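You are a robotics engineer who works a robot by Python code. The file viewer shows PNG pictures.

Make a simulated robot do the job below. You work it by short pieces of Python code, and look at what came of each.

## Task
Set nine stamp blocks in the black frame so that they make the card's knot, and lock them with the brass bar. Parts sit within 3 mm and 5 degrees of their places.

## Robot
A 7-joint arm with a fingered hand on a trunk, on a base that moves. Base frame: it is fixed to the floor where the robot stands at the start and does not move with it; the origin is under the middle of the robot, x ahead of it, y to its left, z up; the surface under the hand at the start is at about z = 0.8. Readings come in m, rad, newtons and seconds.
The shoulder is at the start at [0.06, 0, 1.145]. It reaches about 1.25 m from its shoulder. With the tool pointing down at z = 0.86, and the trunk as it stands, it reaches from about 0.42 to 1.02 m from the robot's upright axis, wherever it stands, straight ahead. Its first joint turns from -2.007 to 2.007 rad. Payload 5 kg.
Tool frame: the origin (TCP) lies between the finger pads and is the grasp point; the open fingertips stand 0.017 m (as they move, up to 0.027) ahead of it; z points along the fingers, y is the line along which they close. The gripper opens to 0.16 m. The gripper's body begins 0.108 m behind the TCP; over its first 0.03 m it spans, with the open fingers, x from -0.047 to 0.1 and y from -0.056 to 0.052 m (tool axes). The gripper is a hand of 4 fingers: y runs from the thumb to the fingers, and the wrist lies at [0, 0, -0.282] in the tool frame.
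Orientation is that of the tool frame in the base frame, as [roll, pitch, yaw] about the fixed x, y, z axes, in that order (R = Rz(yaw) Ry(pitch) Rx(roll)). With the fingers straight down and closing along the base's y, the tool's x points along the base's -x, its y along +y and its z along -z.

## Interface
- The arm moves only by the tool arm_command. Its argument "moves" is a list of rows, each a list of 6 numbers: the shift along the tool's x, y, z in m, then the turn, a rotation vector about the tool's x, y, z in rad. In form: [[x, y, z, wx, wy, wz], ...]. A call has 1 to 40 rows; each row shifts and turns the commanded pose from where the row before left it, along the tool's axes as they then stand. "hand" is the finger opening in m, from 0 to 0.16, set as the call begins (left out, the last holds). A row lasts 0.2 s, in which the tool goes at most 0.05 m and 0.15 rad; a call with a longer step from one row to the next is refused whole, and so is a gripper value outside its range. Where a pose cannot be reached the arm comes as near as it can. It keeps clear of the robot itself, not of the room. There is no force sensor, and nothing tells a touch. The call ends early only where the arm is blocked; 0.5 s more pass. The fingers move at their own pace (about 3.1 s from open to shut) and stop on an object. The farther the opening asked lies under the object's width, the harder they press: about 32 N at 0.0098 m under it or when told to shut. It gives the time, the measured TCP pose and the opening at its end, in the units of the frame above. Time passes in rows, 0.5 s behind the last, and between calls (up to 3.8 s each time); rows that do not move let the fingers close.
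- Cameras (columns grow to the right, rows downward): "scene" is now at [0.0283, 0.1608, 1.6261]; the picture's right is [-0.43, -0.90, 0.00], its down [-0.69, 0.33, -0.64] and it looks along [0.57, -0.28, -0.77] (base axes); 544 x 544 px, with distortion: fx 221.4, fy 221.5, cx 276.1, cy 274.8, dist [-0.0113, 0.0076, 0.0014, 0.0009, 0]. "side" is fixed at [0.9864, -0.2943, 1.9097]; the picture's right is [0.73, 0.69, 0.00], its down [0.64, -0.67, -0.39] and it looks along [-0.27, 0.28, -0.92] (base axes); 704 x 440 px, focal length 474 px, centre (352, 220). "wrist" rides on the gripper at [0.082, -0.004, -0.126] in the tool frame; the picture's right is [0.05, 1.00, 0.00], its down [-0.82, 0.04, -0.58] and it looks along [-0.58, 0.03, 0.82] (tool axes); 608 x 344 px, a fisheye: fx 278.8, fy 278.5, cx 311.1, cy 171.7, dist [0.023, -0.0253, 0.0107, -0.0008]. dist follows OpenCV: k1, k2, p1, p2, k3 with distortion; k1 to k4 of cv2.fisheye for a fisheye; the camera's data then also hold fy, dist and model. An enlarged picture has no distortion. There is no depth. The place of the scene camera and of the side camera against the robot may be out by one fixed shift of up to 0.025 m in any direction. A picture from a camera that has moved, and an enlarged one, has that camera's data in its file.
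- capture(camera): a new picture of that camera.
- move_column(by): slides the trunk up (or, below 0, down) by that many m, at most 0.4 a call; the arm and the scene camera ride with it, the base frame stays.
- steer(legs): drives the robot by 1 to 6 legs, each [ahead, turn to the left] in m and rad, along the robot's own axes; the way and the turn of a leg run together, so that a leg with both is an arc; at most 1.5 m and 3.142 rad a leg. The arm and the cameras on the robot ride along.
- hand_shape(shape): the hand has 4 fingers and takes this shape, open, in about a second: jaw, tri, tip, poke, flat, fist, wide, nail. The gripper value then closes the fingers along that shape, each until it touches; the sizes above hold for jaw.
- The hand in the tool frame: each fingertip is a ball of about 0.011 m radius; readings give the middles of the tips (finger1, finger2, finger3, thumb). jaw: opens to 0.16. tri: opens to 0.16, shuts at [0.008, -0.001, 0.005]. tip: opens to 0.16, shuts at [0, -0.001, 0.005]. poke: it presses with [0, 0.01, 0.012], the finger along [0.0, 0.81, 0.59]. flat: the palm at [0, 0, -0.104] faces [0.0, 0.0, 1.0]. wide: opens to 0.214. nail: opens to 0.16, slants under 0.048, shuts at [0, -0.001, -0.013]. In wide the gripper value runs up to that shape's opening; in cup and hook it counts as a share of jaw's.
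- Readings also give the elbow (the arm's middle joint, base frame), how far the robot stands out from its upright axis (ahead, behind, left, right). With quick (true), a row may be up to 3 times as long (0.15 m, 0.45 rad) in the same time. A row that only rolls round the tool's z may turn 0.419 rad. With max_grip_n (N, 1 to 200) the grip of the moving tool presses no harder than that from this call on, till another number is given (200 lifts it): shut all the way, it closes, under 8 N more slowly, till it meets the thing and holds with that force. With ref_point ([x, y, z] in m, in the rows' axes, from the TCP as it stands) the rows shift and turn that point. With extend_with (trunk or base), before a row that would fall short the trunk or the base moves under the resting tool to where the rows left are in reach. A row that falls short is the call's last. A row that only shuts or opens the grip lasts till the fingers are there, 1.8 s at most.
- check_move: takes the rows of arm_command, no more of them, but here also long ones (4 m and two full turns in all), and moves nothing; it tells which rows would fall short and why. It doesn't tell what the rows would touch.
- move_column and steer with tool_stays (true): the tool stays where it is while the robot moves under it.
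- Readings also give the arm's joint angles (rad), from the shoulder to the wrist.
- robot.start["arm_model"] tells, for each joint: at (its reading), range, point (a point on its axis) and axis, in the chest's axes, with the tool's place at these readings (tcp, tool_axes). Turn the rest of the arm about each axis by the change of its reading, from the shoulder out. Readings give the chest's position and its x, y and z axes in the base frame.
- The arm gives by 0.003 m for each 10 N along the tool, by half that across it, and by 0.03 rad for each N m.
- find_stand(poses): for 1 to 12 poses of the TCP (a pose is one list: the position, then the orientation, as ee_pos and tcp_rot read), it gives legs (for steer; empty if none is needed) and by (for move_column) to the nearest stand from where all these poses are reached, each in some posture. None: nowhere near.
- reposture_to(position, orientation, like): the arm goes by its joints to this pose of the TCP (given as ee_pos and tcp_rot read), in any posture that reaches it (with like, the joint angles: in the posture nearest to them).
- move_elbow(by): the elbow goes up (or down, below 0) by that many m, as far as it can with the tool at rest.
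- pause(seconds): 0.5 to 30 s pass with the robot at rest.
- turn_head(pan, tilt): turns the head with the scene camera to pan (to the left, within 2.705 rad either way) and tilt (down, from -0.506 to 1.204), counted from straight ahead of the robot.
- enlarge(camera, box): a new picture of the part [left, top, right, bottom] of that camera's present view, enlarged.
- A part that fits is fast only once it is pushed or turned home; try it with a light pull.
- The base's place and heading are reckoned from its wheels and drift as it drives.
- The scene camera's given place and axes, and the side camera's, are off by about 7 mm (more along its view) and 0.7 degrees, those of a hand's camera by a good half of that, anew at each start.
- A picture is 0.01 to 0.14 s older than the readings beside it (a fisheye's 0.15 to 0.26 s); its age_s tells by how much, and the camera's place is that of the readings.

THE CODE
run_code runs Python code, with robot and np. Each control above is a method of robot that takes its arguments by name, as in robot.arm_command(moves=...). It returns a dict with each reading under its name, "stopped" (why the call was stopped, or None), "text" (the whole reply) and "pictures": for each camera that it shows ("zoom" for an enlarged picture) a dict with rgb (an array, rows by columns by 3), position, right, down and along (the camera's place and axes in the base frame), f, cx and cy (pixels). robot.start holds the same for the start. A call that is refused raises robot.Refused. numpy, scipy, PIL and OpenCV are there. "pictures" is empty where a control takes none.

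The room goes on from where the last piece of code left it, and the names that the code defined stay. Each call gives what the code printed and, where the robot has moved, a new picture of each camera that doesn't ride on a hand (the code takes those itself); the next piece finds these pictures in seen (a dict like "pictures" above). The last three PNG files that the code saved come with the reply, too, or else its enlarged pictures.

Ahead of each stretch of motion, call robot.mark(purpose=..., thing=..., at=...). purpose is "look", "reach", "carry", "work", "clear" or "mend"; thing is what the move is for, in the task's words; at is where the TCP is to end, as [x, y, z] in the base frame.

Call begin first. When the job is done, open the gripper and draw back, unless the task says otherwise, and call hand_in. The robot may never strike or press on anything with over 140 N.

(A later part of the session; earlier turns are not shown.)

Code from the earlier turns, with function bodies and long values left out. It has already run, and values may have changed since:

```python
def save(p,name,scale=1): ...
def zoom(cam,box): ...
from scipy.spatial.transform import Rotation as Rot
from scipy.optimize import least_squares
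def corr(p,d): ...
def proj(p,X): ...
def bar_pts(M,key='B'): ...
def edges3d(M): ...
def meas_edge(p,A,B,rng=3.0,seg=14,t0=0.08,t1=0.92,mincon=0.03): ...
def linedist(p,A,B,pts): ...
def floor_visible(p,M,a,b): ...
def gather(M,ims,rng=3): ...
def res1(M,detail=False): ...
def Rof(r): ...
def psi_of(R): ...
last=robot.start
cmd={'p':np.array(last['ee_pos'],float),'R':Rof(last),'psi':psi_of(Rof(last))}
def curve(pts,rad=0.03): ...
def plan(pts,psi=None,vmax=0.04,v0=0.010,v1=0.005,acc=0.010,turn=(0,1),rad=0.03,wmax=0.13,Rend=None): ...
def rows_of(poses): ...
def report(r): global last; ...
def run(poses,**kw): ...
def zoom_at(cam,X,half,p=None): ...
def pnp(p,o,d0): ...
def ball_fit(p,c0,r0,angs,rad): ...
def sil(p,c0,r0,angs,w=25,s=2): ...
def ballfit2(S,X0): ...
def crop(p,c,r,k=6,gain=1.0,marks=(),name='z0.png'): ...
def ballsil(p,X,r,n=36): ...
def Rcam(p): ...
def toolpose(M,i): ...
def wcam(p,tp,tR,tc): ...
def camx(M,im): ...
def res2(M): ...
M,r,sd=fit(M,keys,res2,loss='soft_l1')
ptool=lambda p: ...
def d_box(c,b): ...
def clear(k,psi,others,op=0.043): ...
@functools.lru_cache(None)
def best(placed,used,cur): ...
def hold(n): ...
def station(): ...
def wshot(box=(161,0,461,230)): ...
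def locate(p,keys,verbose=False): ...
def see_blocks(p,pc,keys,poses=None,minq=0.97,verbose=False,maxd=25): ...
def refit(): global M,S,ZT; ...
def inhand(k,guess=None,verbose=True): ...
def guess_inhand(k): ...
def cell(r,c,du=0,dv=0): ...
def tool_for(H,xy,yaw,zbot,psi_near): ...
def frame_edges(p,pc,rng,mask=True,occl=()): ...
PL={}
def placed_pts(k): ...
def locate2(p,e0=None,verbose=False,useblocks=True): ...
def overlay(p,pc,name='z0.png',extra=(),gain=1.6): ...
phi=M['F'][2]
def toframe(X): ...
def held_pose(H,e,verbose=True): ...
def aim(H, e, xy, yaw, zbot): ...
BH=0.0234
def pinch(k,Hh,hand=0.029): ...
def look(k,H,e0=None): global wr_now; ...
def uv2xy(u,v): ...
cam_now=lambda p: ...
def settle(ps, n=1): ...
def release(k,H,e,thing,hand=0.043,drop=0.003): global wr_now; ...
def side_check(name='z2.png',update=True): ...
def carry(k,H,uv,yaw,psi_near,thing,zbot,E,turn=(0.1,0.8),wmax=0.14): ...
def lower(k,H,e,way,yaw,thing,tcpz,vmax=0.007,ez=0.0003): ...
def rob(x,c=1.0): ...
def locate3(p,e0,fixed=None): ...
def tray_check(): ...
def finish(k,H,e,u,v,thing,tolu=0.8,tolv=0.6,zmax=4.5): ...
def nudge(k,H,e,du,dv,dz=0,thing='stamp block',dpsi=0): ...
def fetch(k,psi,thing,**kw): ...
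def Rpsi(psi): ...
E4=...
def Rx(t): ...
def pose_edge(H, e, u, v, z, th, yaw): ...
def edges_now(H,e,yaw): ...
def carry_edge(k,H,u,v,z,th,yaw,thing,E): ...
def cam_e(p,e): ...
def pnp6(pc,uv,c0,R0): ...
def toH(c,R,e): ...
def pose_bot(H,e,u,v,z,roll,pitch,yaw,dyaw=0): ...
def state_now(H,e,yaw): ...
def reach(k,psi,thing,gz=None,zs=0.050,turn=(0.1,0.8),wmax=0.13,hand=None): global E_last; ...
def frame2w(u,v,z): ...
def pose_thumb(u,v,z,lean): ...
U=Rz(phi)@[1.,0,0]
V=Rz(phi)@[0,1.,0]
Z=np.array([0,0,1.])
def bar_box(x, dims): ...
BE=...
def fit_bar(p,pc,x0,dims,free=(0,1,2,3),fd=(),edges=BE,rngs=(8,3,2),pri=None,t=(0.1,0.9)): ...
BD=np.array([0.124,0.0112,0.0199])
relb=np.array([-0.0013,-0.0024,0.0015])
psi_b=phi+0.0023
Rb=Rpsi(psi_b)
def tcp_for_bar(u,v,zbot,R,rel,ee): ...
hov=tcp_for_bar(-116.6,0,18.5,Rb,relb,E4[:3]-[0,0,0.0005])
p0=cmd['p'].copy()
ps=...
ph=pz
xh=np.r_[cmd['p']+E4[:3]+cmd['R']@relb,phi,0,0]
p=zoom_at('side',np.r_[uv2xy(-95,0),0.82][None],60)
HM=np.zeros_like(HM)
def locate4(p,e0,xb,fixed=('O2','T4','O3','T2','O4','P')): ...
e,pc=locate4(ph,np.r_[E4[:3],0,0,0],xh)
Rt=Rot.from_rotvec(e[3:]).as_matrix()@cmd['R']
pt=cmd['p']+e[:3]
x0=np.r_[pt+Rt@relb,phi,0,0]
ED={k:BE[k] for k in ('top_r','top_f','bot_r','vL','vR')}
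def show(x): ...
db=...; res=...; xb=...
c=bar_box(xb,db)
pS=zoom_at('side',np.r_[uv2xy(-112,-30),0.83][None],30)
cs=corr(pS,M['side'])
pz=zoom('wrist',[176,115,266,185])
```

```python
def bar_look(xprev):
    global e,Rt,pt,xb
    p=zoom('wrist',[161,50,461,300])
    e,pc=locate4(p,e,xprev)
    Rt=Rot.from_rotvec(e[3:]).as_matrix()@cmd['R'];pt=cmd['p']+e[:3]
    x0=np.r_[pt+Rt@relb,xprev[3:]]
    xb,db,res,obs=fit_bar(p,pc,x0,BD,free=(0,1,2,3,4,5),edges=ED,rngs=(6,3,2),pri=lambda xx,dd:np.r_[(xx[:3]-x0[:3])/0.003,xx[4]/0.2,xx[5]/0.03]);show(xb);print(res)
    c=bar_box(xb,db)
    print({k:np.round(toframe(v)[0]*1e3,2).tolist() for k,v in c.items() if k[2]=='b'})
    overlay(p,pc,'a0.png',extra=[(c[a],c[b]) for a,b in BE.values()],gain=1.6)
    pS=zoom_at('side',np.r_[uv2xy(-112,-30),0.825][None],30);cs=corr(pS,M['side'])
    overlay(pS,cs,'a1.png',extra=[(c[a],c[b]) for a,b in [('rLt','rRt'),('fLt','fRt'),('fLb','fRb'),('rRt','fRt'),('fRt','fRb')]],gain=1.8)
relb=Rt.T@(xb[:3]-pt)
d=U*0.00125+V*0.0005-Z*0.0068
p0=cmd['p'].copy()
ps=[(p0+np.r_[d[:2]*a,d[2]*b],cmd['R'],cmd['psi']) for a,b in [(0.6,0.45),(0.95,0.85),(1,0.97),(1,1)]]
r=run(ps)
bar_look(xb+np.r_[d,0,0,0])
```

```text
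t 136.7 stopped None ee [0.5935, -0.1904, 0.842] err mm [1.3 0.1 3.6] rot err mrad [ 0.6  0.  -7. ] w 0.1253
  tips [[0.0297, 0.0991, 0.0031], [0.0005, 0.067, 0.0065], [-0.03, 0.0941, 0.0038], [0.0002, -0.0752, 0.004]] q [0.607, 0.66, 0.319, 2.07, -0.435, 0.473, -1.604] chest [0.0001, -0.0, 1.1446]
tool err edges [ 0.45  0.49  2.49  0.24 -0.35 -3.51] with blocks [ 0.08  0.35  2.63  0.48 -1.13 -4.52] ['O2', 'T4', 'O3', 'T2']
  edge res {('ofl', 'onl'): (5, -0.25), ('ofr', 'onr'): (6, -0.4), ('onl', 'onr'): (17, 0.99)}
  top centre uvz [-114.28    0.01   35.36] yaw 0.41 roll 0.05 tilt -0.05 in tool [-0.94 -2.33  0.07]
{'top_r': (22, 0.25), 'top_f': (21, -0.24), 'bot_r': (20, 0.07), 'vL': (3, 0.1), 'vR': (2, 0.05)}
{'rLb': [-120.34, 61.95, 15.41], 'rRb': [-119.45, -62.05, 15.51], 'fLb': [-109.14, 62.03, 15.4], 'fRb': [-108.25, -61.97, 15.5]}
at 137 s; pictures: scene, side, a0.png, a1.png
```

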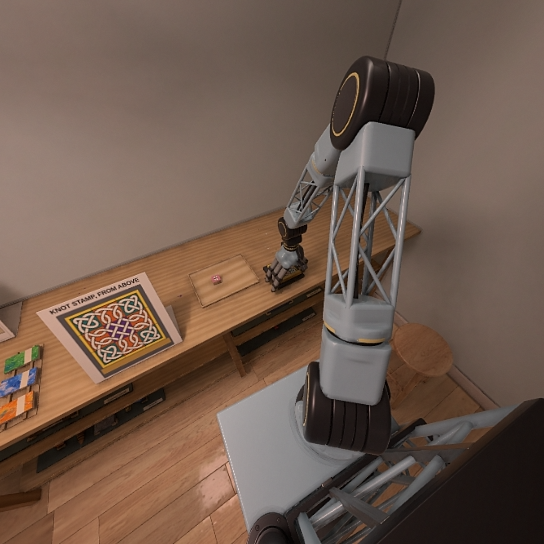

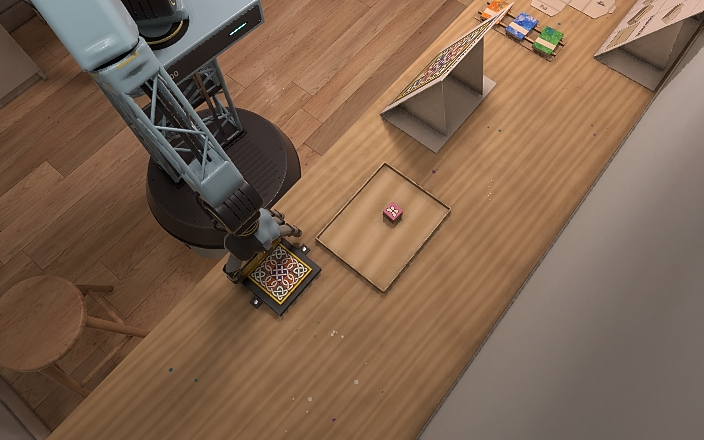

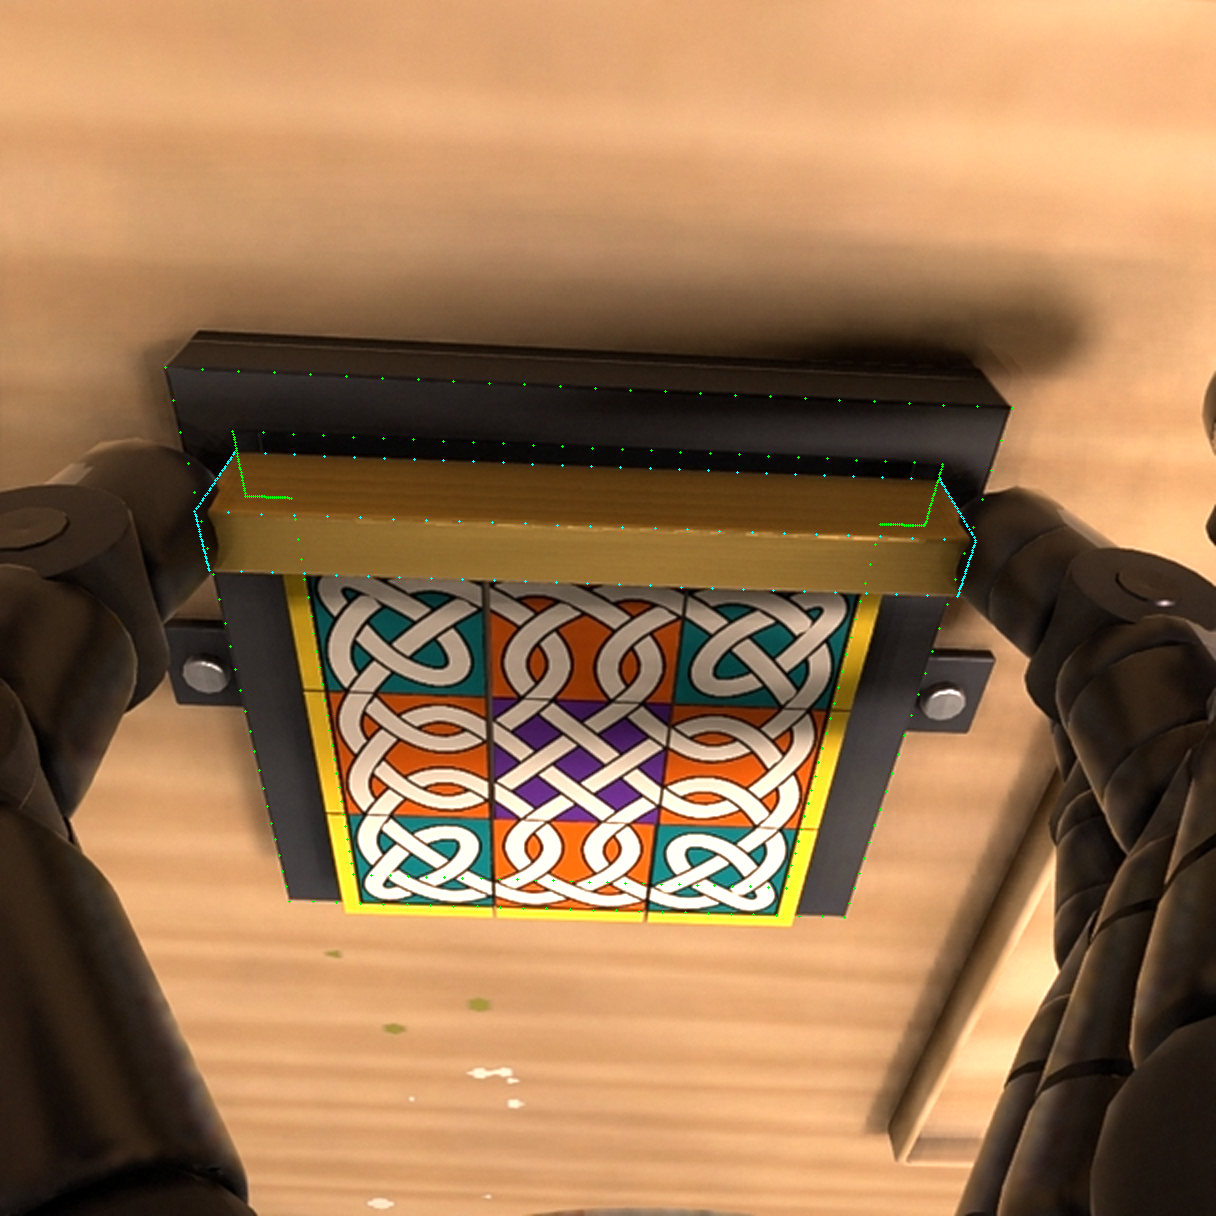

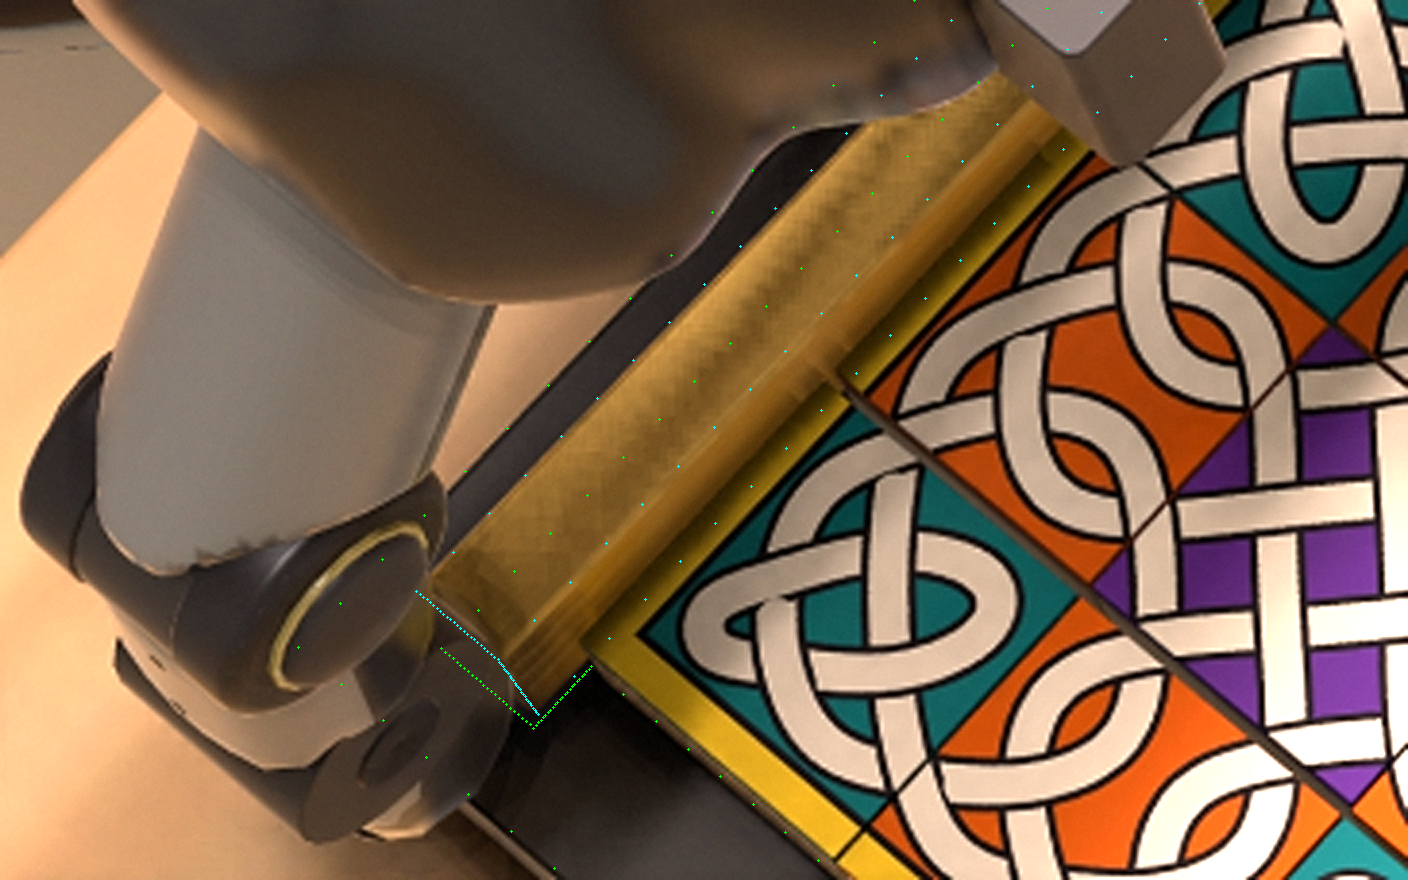

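```python
def bar_joint(xb,verbose=True,hide_b=False):
    # wrist edges + side camera edges, in one fit
    pw=zoom('wrist',[161,50,461,300]);pcw=cam_e(pw,e)
    pS=zoom_at('side',np.r_[uv2xy(-112,0),0.83][None],42);cs=corr(pS,M['side'])
    x=xb.copy();dims=BD.copy()
    for rng in (4,2.5):
        c=bar_box(x,dims);obs=[]
        for k,(a,b) in ED.items():
            if hide_b and k=='bot_r': continue
            long=k in('top_r','top_f','bot_r')
            pts=meas_edge(pcw,c[a],c[b],rng=rng,seg=14 if long else 5,t0=0.06 if long else 0.55,t1=0.94 if long else 0.9,mincon=0.02)
            if len(pts): obs.append(('w'+k,pcw,a,b,np.array(pts),0.5))
        for k,(a,b),tt in (('r',('rRt','rLt'),(0.06,0.46)),('f',('fRt','fLt'),(0.06,0.55)),('f2',('fRt','fLt'),(0.84,0.95))):
            pts=meas_edge(cs,c[a],c[b],rng=rng,seg=12,t0=tt[0],t1=tt[1],mincon=0.02)
            if len(pts): obs.append(('s'+k,cs,a,b,np.array(pts),0.5))
        def f(y):
            c=bar_box(y[:6],[dims[0],y[6],y[7]])
            return np.r_[np.concatenate([rob(linedist(cam,c[a],c[b],v)/s,2)/np.sqrt(max(1,len(v)/6)) for k,cam,a,b,v,s in obs]),y[4]/0.05,y[5]/0.02,(y[7]-0.0198)/0.0003]
        sol=least_squares(f,np.r_[x,dims[1:]],x_scale=0.001);y=sol.x;x=y[:6];dims[1:]=y[6:]
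    sd=np.sqrt(np.diag(np.linalg.inv(sol.jac.T@sol.jac)))
    c=bar_box(x,dims);show(x);print('  dims',np.round(dims*1e3,2),'sd',np.round(sd*1e3,2))
    print('  ',{k:(len(v),round(float(np.median(linedist(cam,c[a],c[b],v))),2)) for k,cam,a,b,v,s in obs})
    print('  ',{k:np.round(toframe(v)[0]*1e3,2).tolist() for k,v in c.items() if k[2]=='b'})
    overlay(pS,cs,'a1.png',extra=[(c[a],c[b]) for a,b in [('rLt','rRt'),('fLt','fRt'),('fLb','fRb'),('rRt','fRt'),('fRt','fRb'),('fLt','fLb')]],gain=1.8)
    return x
xj=bar_joint(xb)
for nm,box in (('a0.png',[176,120,246,175]),('a2.png',[370,130,440,185])):
    pz=zoom('wrist',box);c=bar_box(xj,BD)
    overlay(pz,cam_e(pz,e),nm,extra=[(c[a],c[b]) for a,b in BE.values()],gain=2.2)
```

```text
top centre uvz [-113.84    0.23   34.7 ] yaw 0.21 roll 0.78 tilt -0.25 in tool [-1.38 -2.1   0.73]
  dims [124.    11.78  19.33] sd [0.04 0.11 0.08 0.97 7.12 2.1  0.08 0.2 ]
   {'wtop_r': (24, -0.18), 'wtop_f': (23, 0.29), 'wbot_r': (22, -0.16), 'wvL': (2, 0.06), 'wvR': (2, -0.05), 'sr': (14, -0.29), 'sf': (18, 0.74), 'sf2': (4, -0.19)}
   {'rLb': [-120.22, 62.12, 15.18], 'rRb': [-119.76, -61.88, 15.72], 'fLb': [-108.44, 62.16, 15.02], 'fRb': [-107.98, -61.83, 15.56]}
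at 137 s; pictures: a1.png, a0.png, a2.png
```

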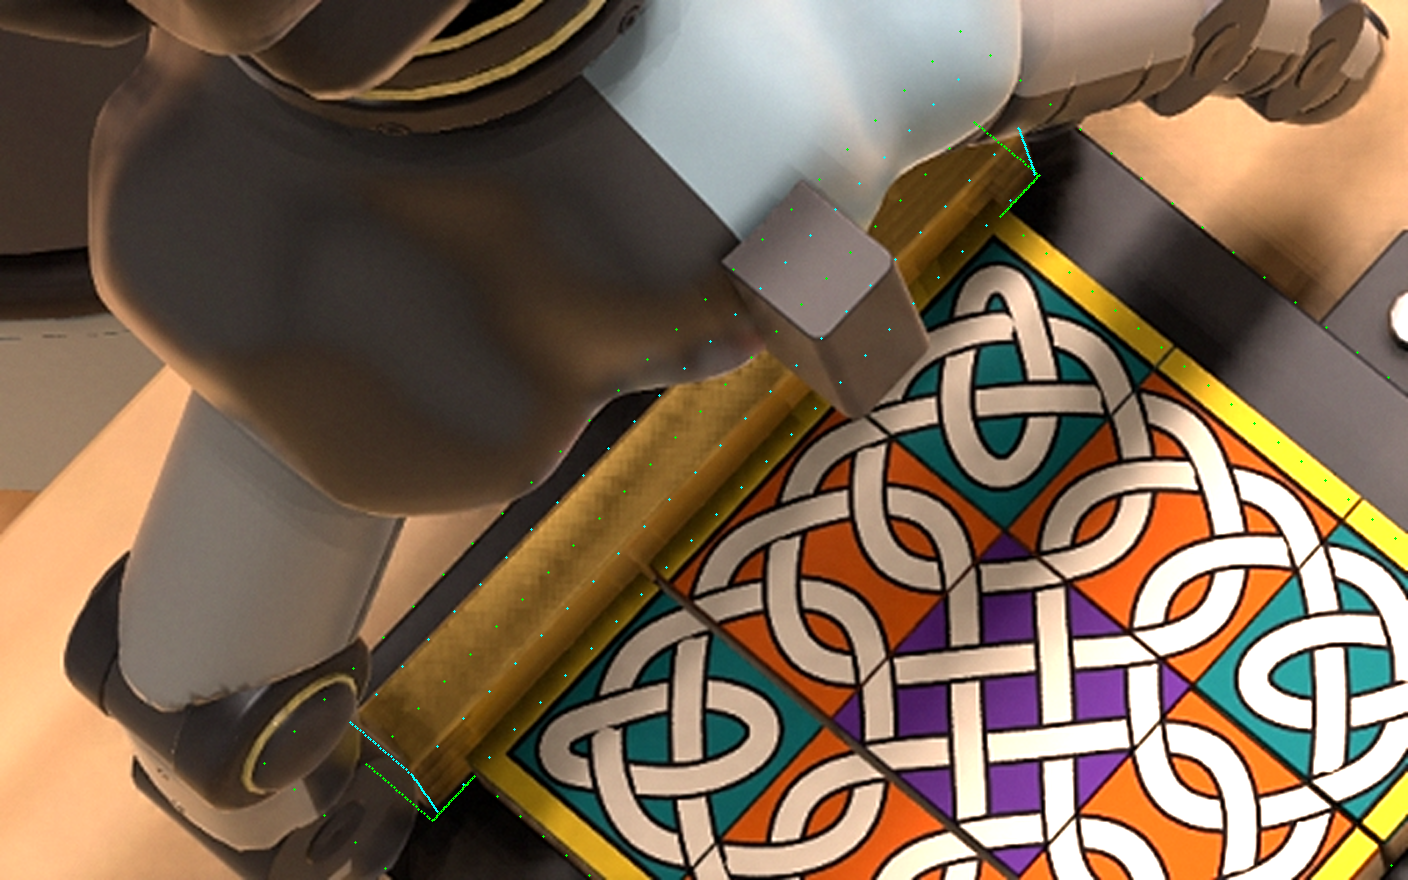

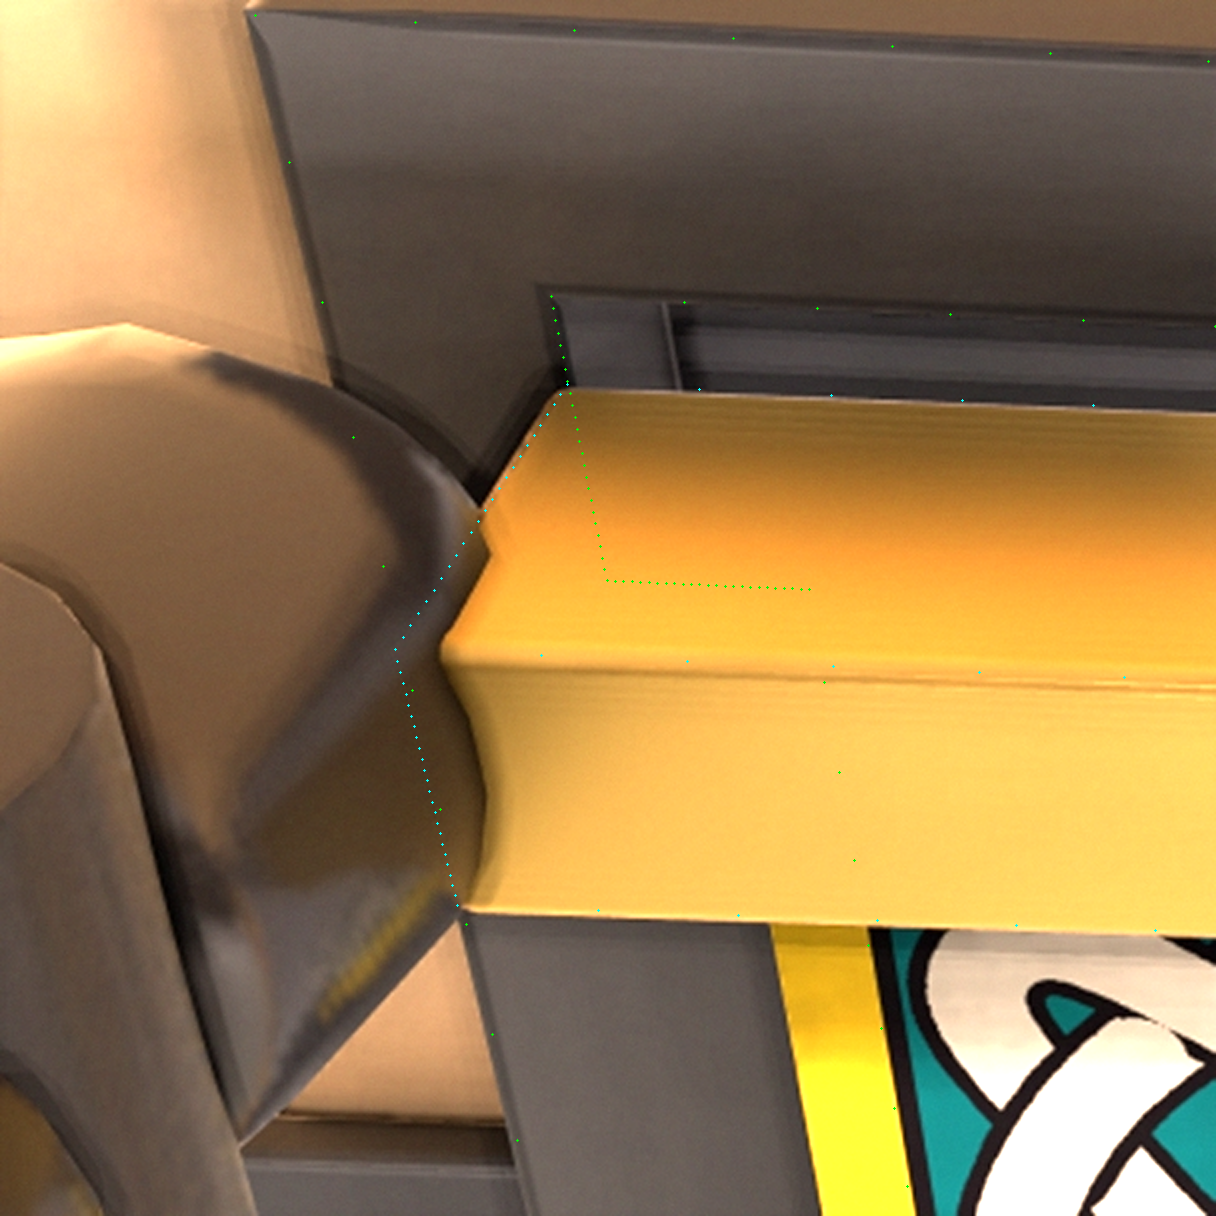

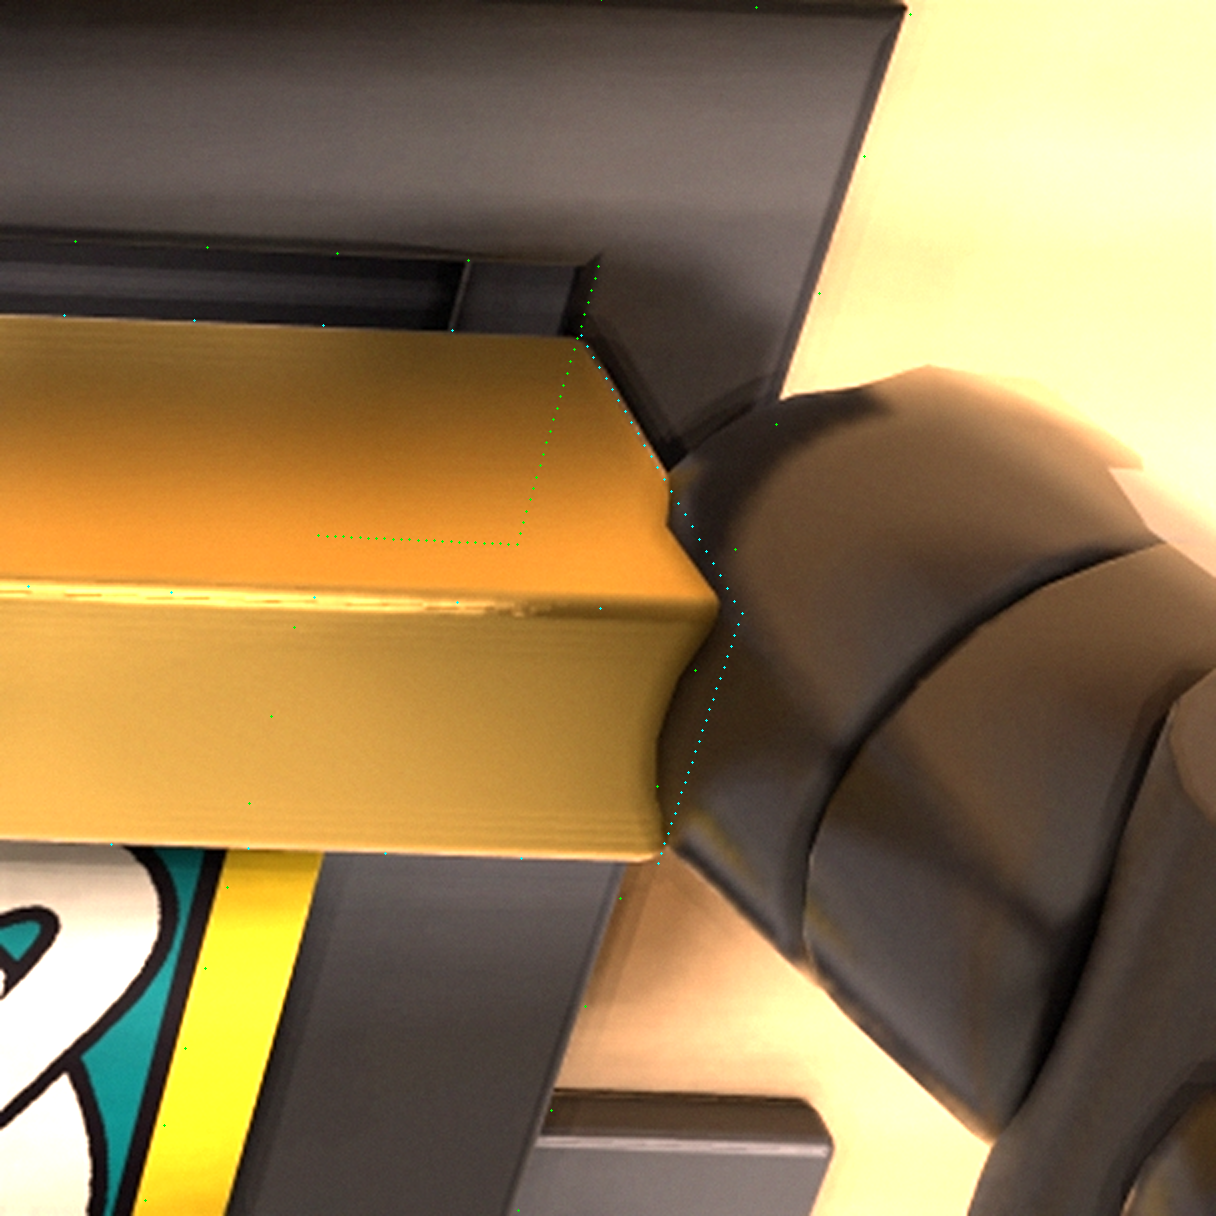

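```python
relb=Rt.T@(xj[:3]-pt);BD=np.array([0.124,0.0116,0.0195])
p0=cmd['p'].copy();psi0=cmd['psi']
ps=[(p0+U*a*1e-3+V*c*1e-3-Z*b*1e-3,Rpsi(psi0-0.0035*k),psi0-0.0035*k) for a,b,c,k in [(-0.6,1.3,-0.05,0.6),(-0.95,2.7,-0.1,1),(-1.15,4.0,-0.1,1),(-1.25,5.0,-0.1,1),(-1.25,5.3,-0.1,1),(-1.25,5.4,-0.1,1)]]
d=ps[-1][0]-p0
r=run(ps)
bar_look(xj+np.r_[d,0,0,0])
xj=bar_joint(xb,hide_b=True)
pz=zoom('wrist',[176,120,246,175]);c=bar_box(xj,BD)
overlay(pz,cam_e(pz,e),'a2.png',extra=[(c[a],c[b]) for a,b in BE.values()],gain=2.2)
```

```text
t 138.0 stopped None ee [0.5913, -0.1902, 0.8352] err mm [0.3 0.5 2.2] rot err mrad [ 0.6  0.  -3.5] w 0.1252
  tips [[0.0302, 0.0942, 0.0039], [0.0005, 0.067, 0.0065], [-0.03, 0.0941, 0.0038], [0.0002, -0.0752, 0.004]] q [0.604, 0.667, 0.314, 2.073, -0.44, 0.463, -1.599] chest [0.0001, -0.0, 1.1446]
tool err edges [-0.03  0.55  2.56  0.21 -0.33 -2.57] with blocks [-0.31  0.21  2.59  0.15 -2.1  -0.67] ['O2', 'T4', 'T2', 'O4']
  edge res {('ofl', 'onl'): (6, -0.29), ('ofr', 'onr'): (6, -0.44), ('onl', 'onr'): (17, 1.13)}
  top centre uvz [-115.9    -0.45   29.72] yaw 0.61 roll -2.33 tilt 0.24 in tool [-0.97 -2.57  0.27]
{'top_r': (22, 0.05), 'top_f': (21, -0.01), 'bot_r': (20, -0.03), 'vL': (2, 0.0), 'vR': (2, -0.01)}
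{'rLb': [-121.57, 61.57, 10.26], 'rRb': [-120.24, -62.42, 9.74], 'fLb': [-109.98, 61.7, 10.73], 'fRb': [-108.65, -62.3, 10.21]}
  top centre uvz [-115.57    0.02   29.23] yaw 0.16 roll -1.11 tilt -0.3 in tool [-1.3  -2.1   0.76]
  dims [124.    11.88  19.8 ] sd [0.04 0.12 0.07 1.05 7.66 2.22 0.07 0.3 ]
   {'wtop_r': (24, -0.02), 'wtop_f': (23, 0.09), 'wvL': (2, -0.21), 'wvR': (2, 0.19), 'sr': (14, -0.19), 'sf': (18, 0.5), 'sf2': (4, -0.2)}
   {'rLb': [-121.28, 61.9, 9.0], 'rRb': [-120.95, -62.1, 9.64], 'fLb': [-109.41, 61.93, 9.23], 'fRb': [-109.08, -62.07, 9.87]}
at 138 s; pictures: scene, side, a0.png, a1.png, a2.png
```

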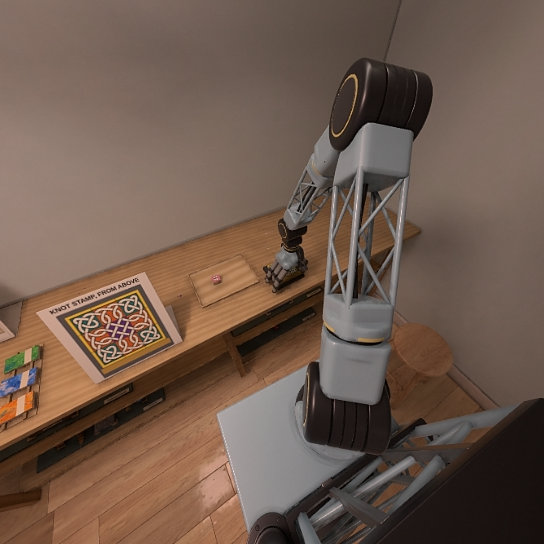

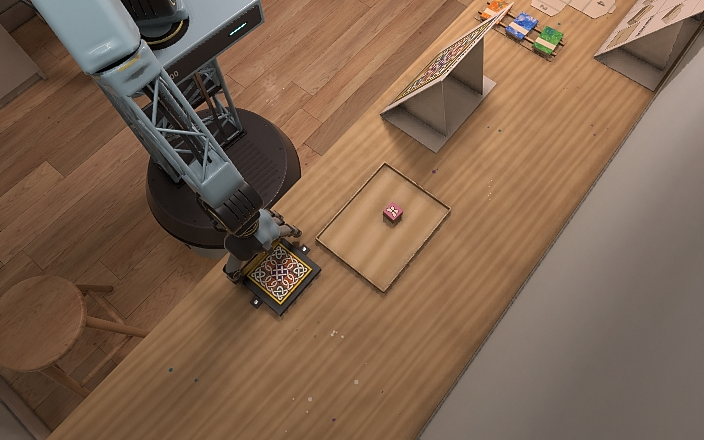

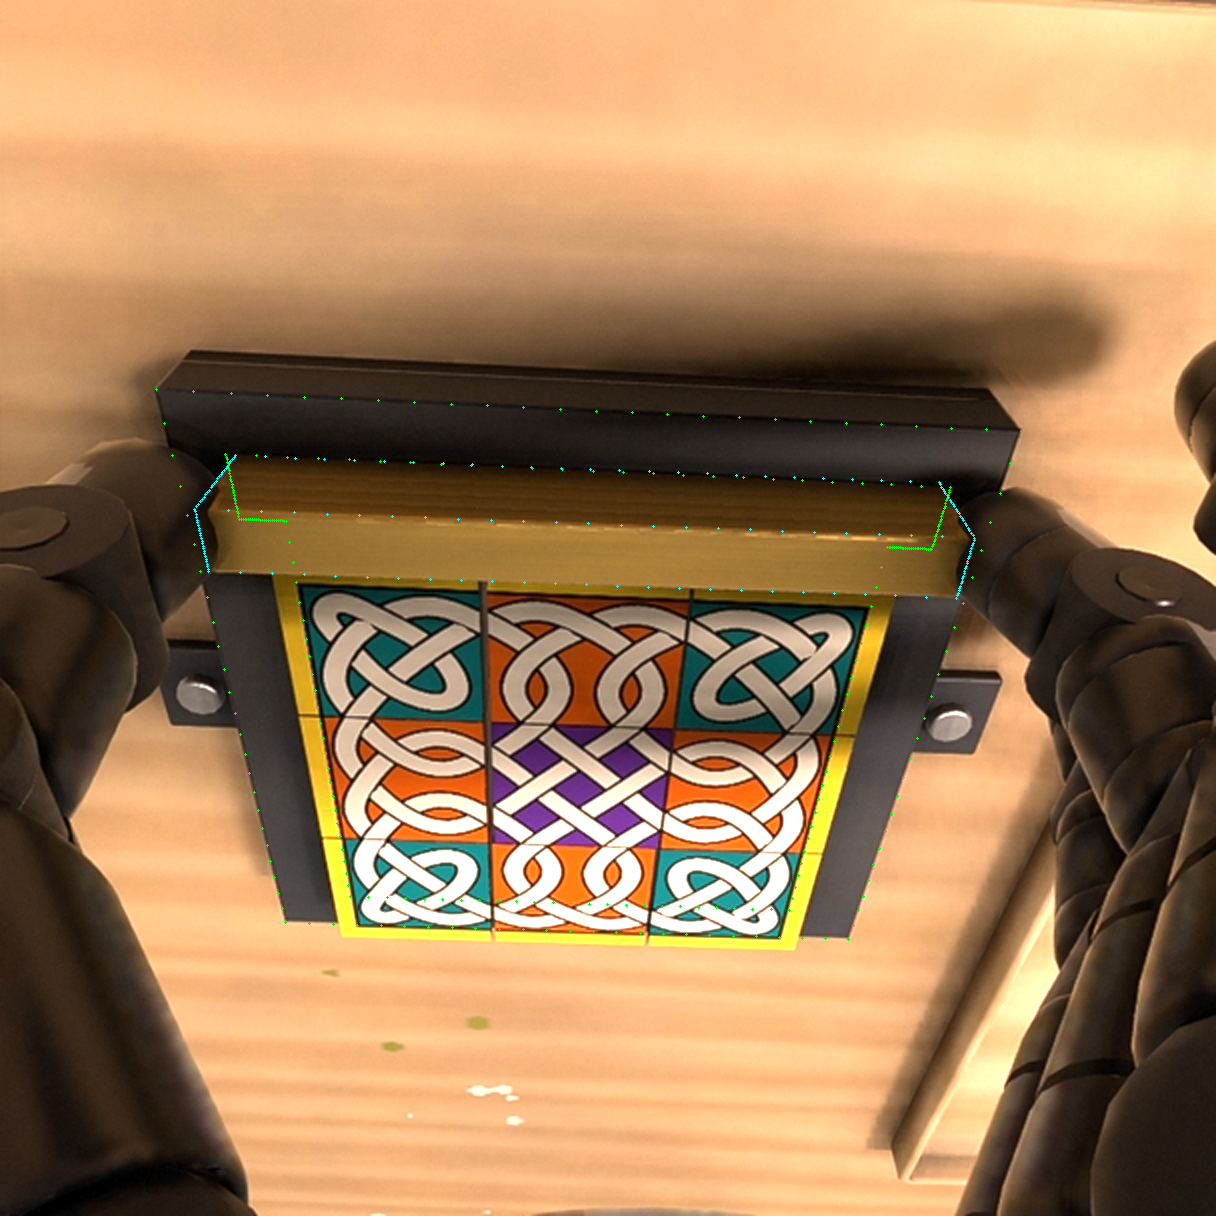

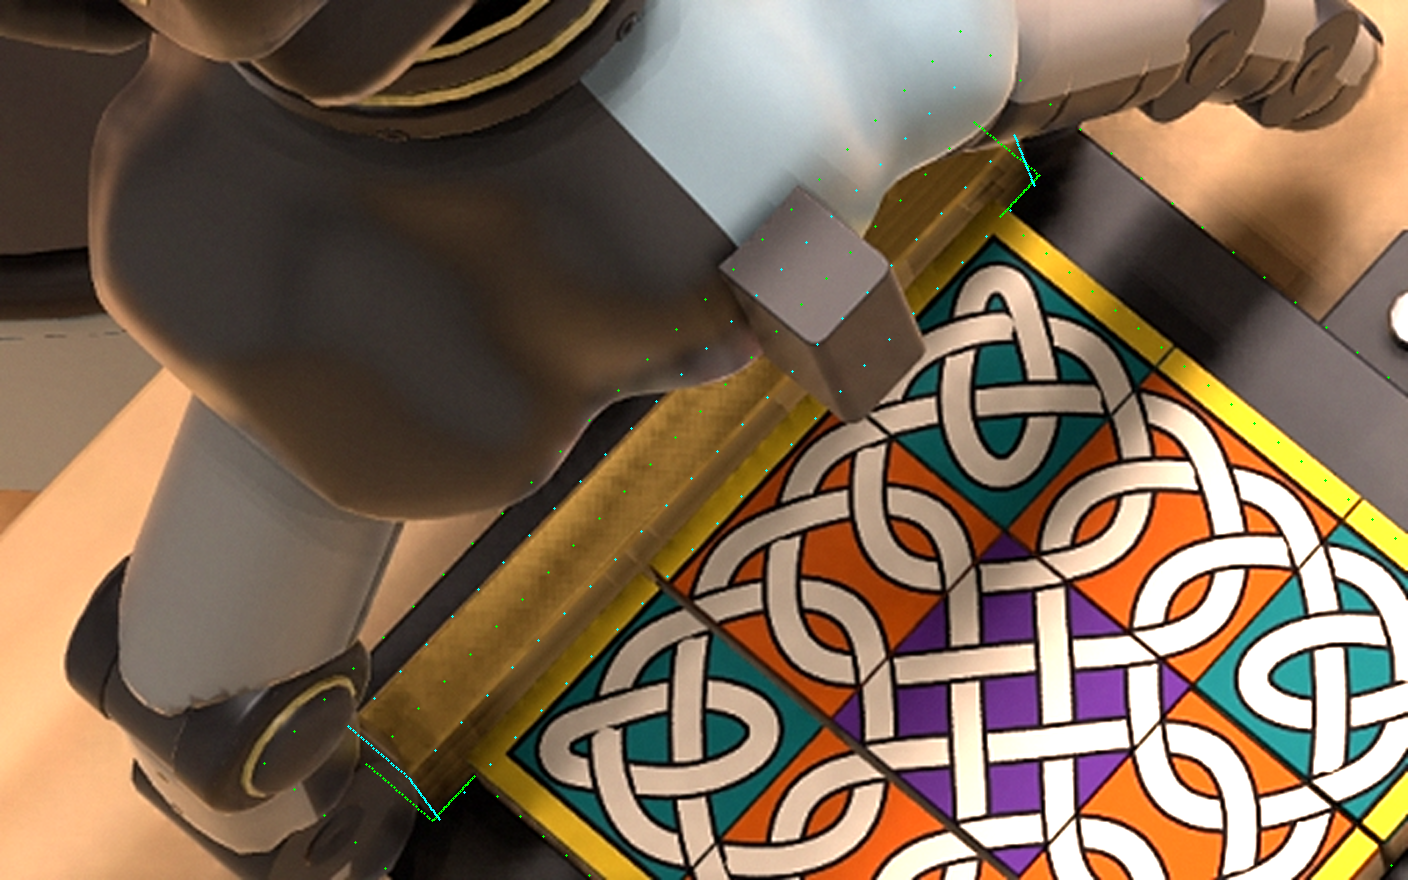

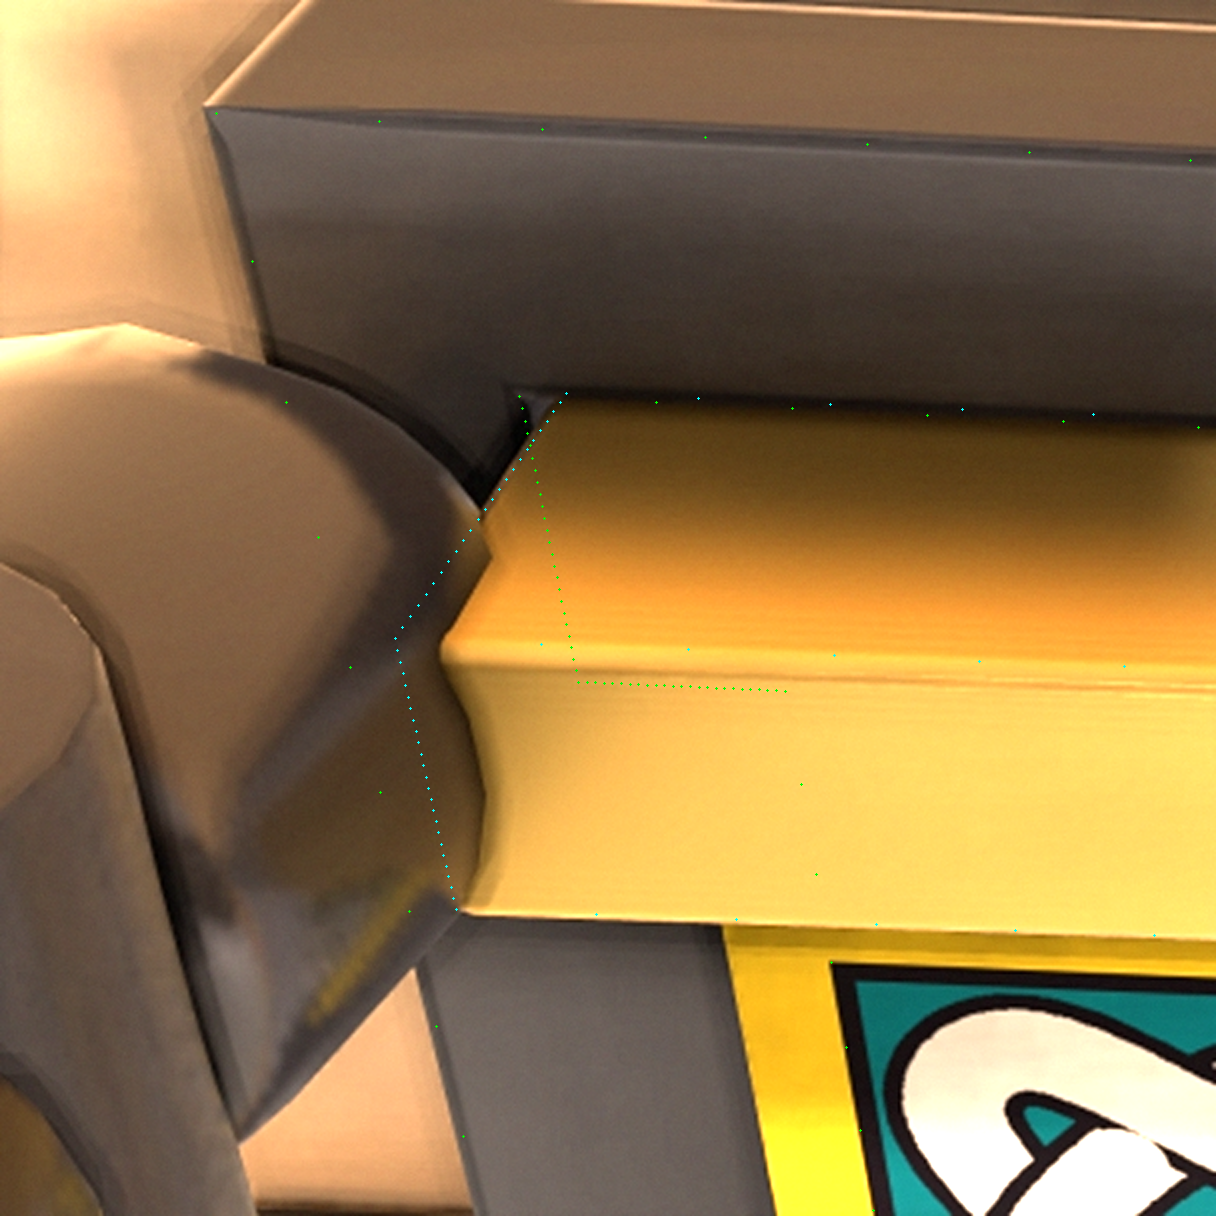

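```python
r=run(hold(2),hand=0.121,max_grip_n=1)
pz=zoom('wrist',[161,50,461,300]);c=bar_box(xj,BD)
overlay(pz,cam_e(pz,e),'a0.png',extra=[(c[a],c[b]) for a,b in BE.values()],gain=1.6)
p=zoom_at('side',np.r_[uv2xy(-95,0),0.82][None],50);save(p,'a1.png',2)
```

```text
t 138.9 stopped None ee [0.5912, -0.1901, 0.8351] err mm [0.2 0.6 2.1] rot err mrad [ 0.6  0.  -3.5] w 0.1267
  tips [[0.03, 0.103, 0.0013], [0.0002, 0.0694, 0.0064], [-0.03, 0.1018, 0.0008], [-0.0001, -0.0756, 0.0041]] q [0.602, 0.667, 0.312, 2.073, -0.442, 0.463, -1.599] chest [0.0001, -0.0, 1.1446]
at 139 s; pictures: scene, side, a0.png, a1.png
```

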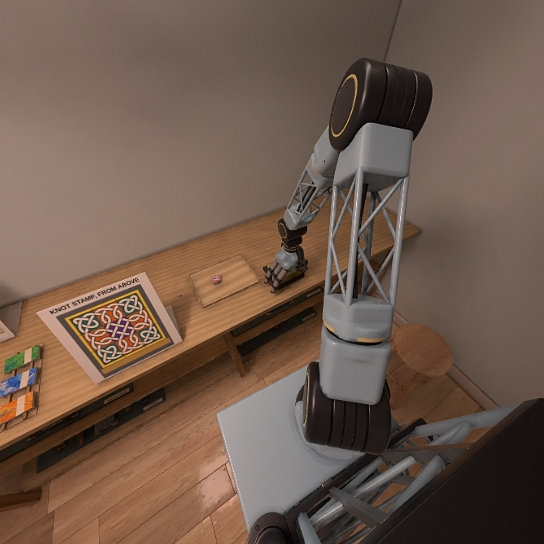

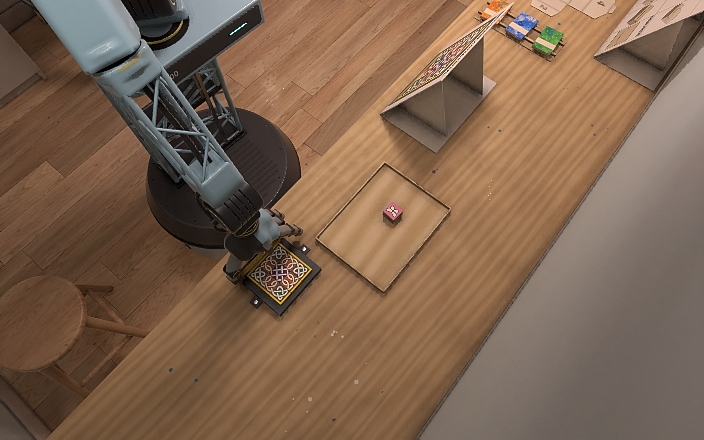

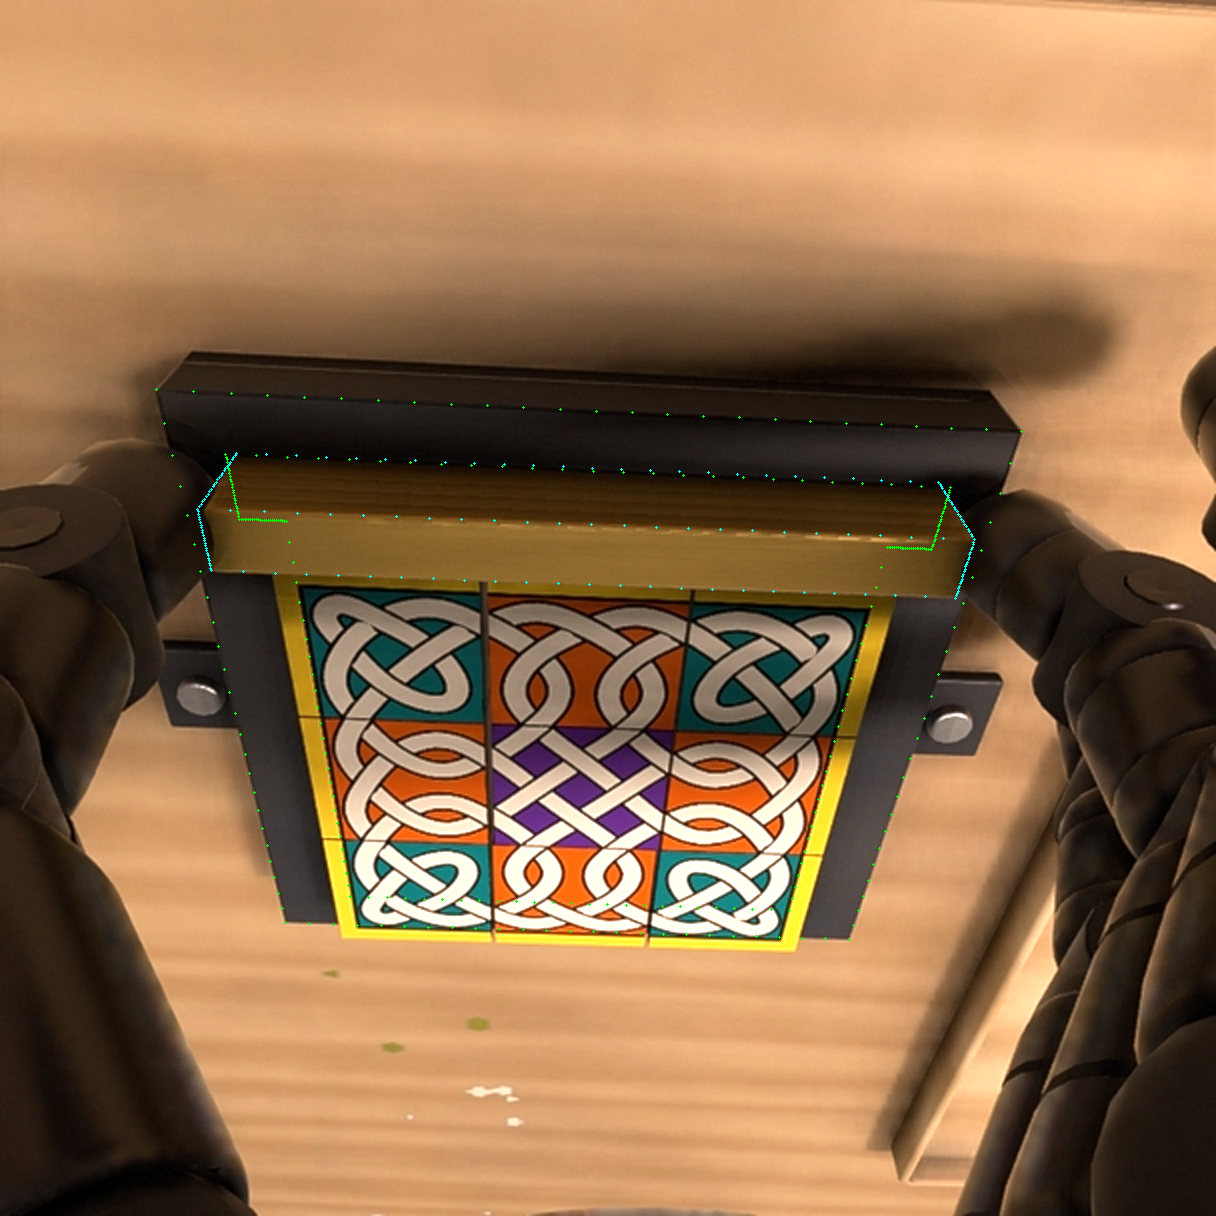

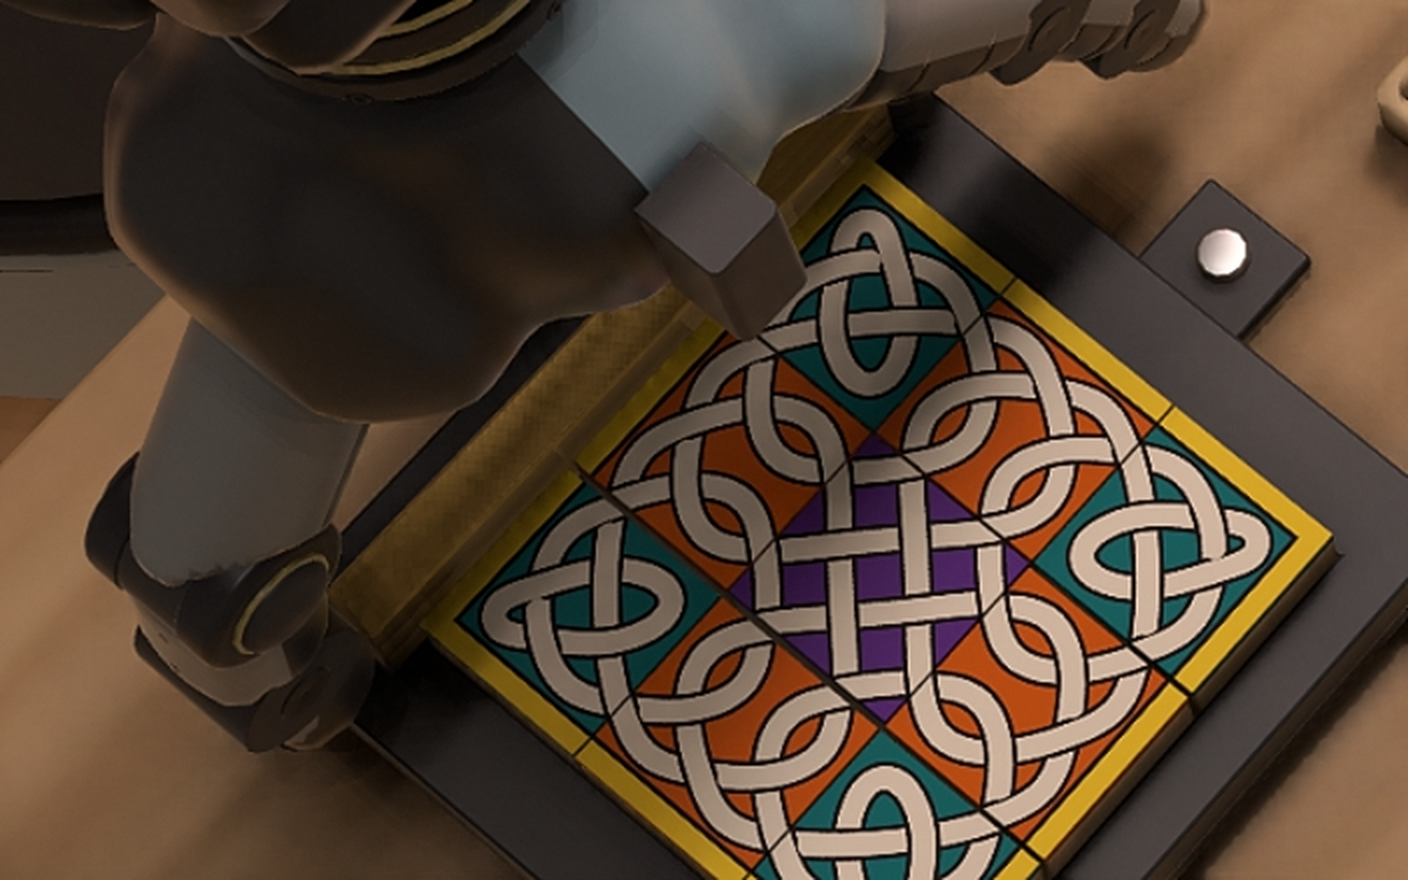

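```python
robot.mark(purpose='clear',thing='brass bar',at=[float(a) for a in cmd['p']])
r=run(hold(1),hand=0.134,max_grip_n=6)
pz=zoom('wrist',[161,50,461,300])
xs=np.r_[frame2w(-115.25,0,19.8),phi,0,0];c=bar_box(xs,BD)
overlay(pz,cam_e(pz,e),'a0.png',extra=[(c[a],c[b]) for a,b in BE.values()],gain=1.6)
p=zoom_at('side',np.r_[uv2xy(-95,0),0.82][None],50);save(p,'a1.png',2)
```

```text
t 140.2 stopped None ee [0.5912, -0.1901, 0.835] err mm [0.2 0.6 2. ] rot err mrad [ 0.6  0.  -3.5] w 0.1348
  tips [[0.0297, 0.1238, -0.0142], [0.0002, 0.0771, 0.0071], [-0.0296, 0.1235, -0.0137], [-0.0004, -0.0797, 0.0043]] q [0.602, 0.667, 0.314, 2.073, -0.44, 0.463, -1.599] chest [-0.0, 0.0001, 1.1446]
at 140 s; pictures: scene, side, a0.png, a1.png
```

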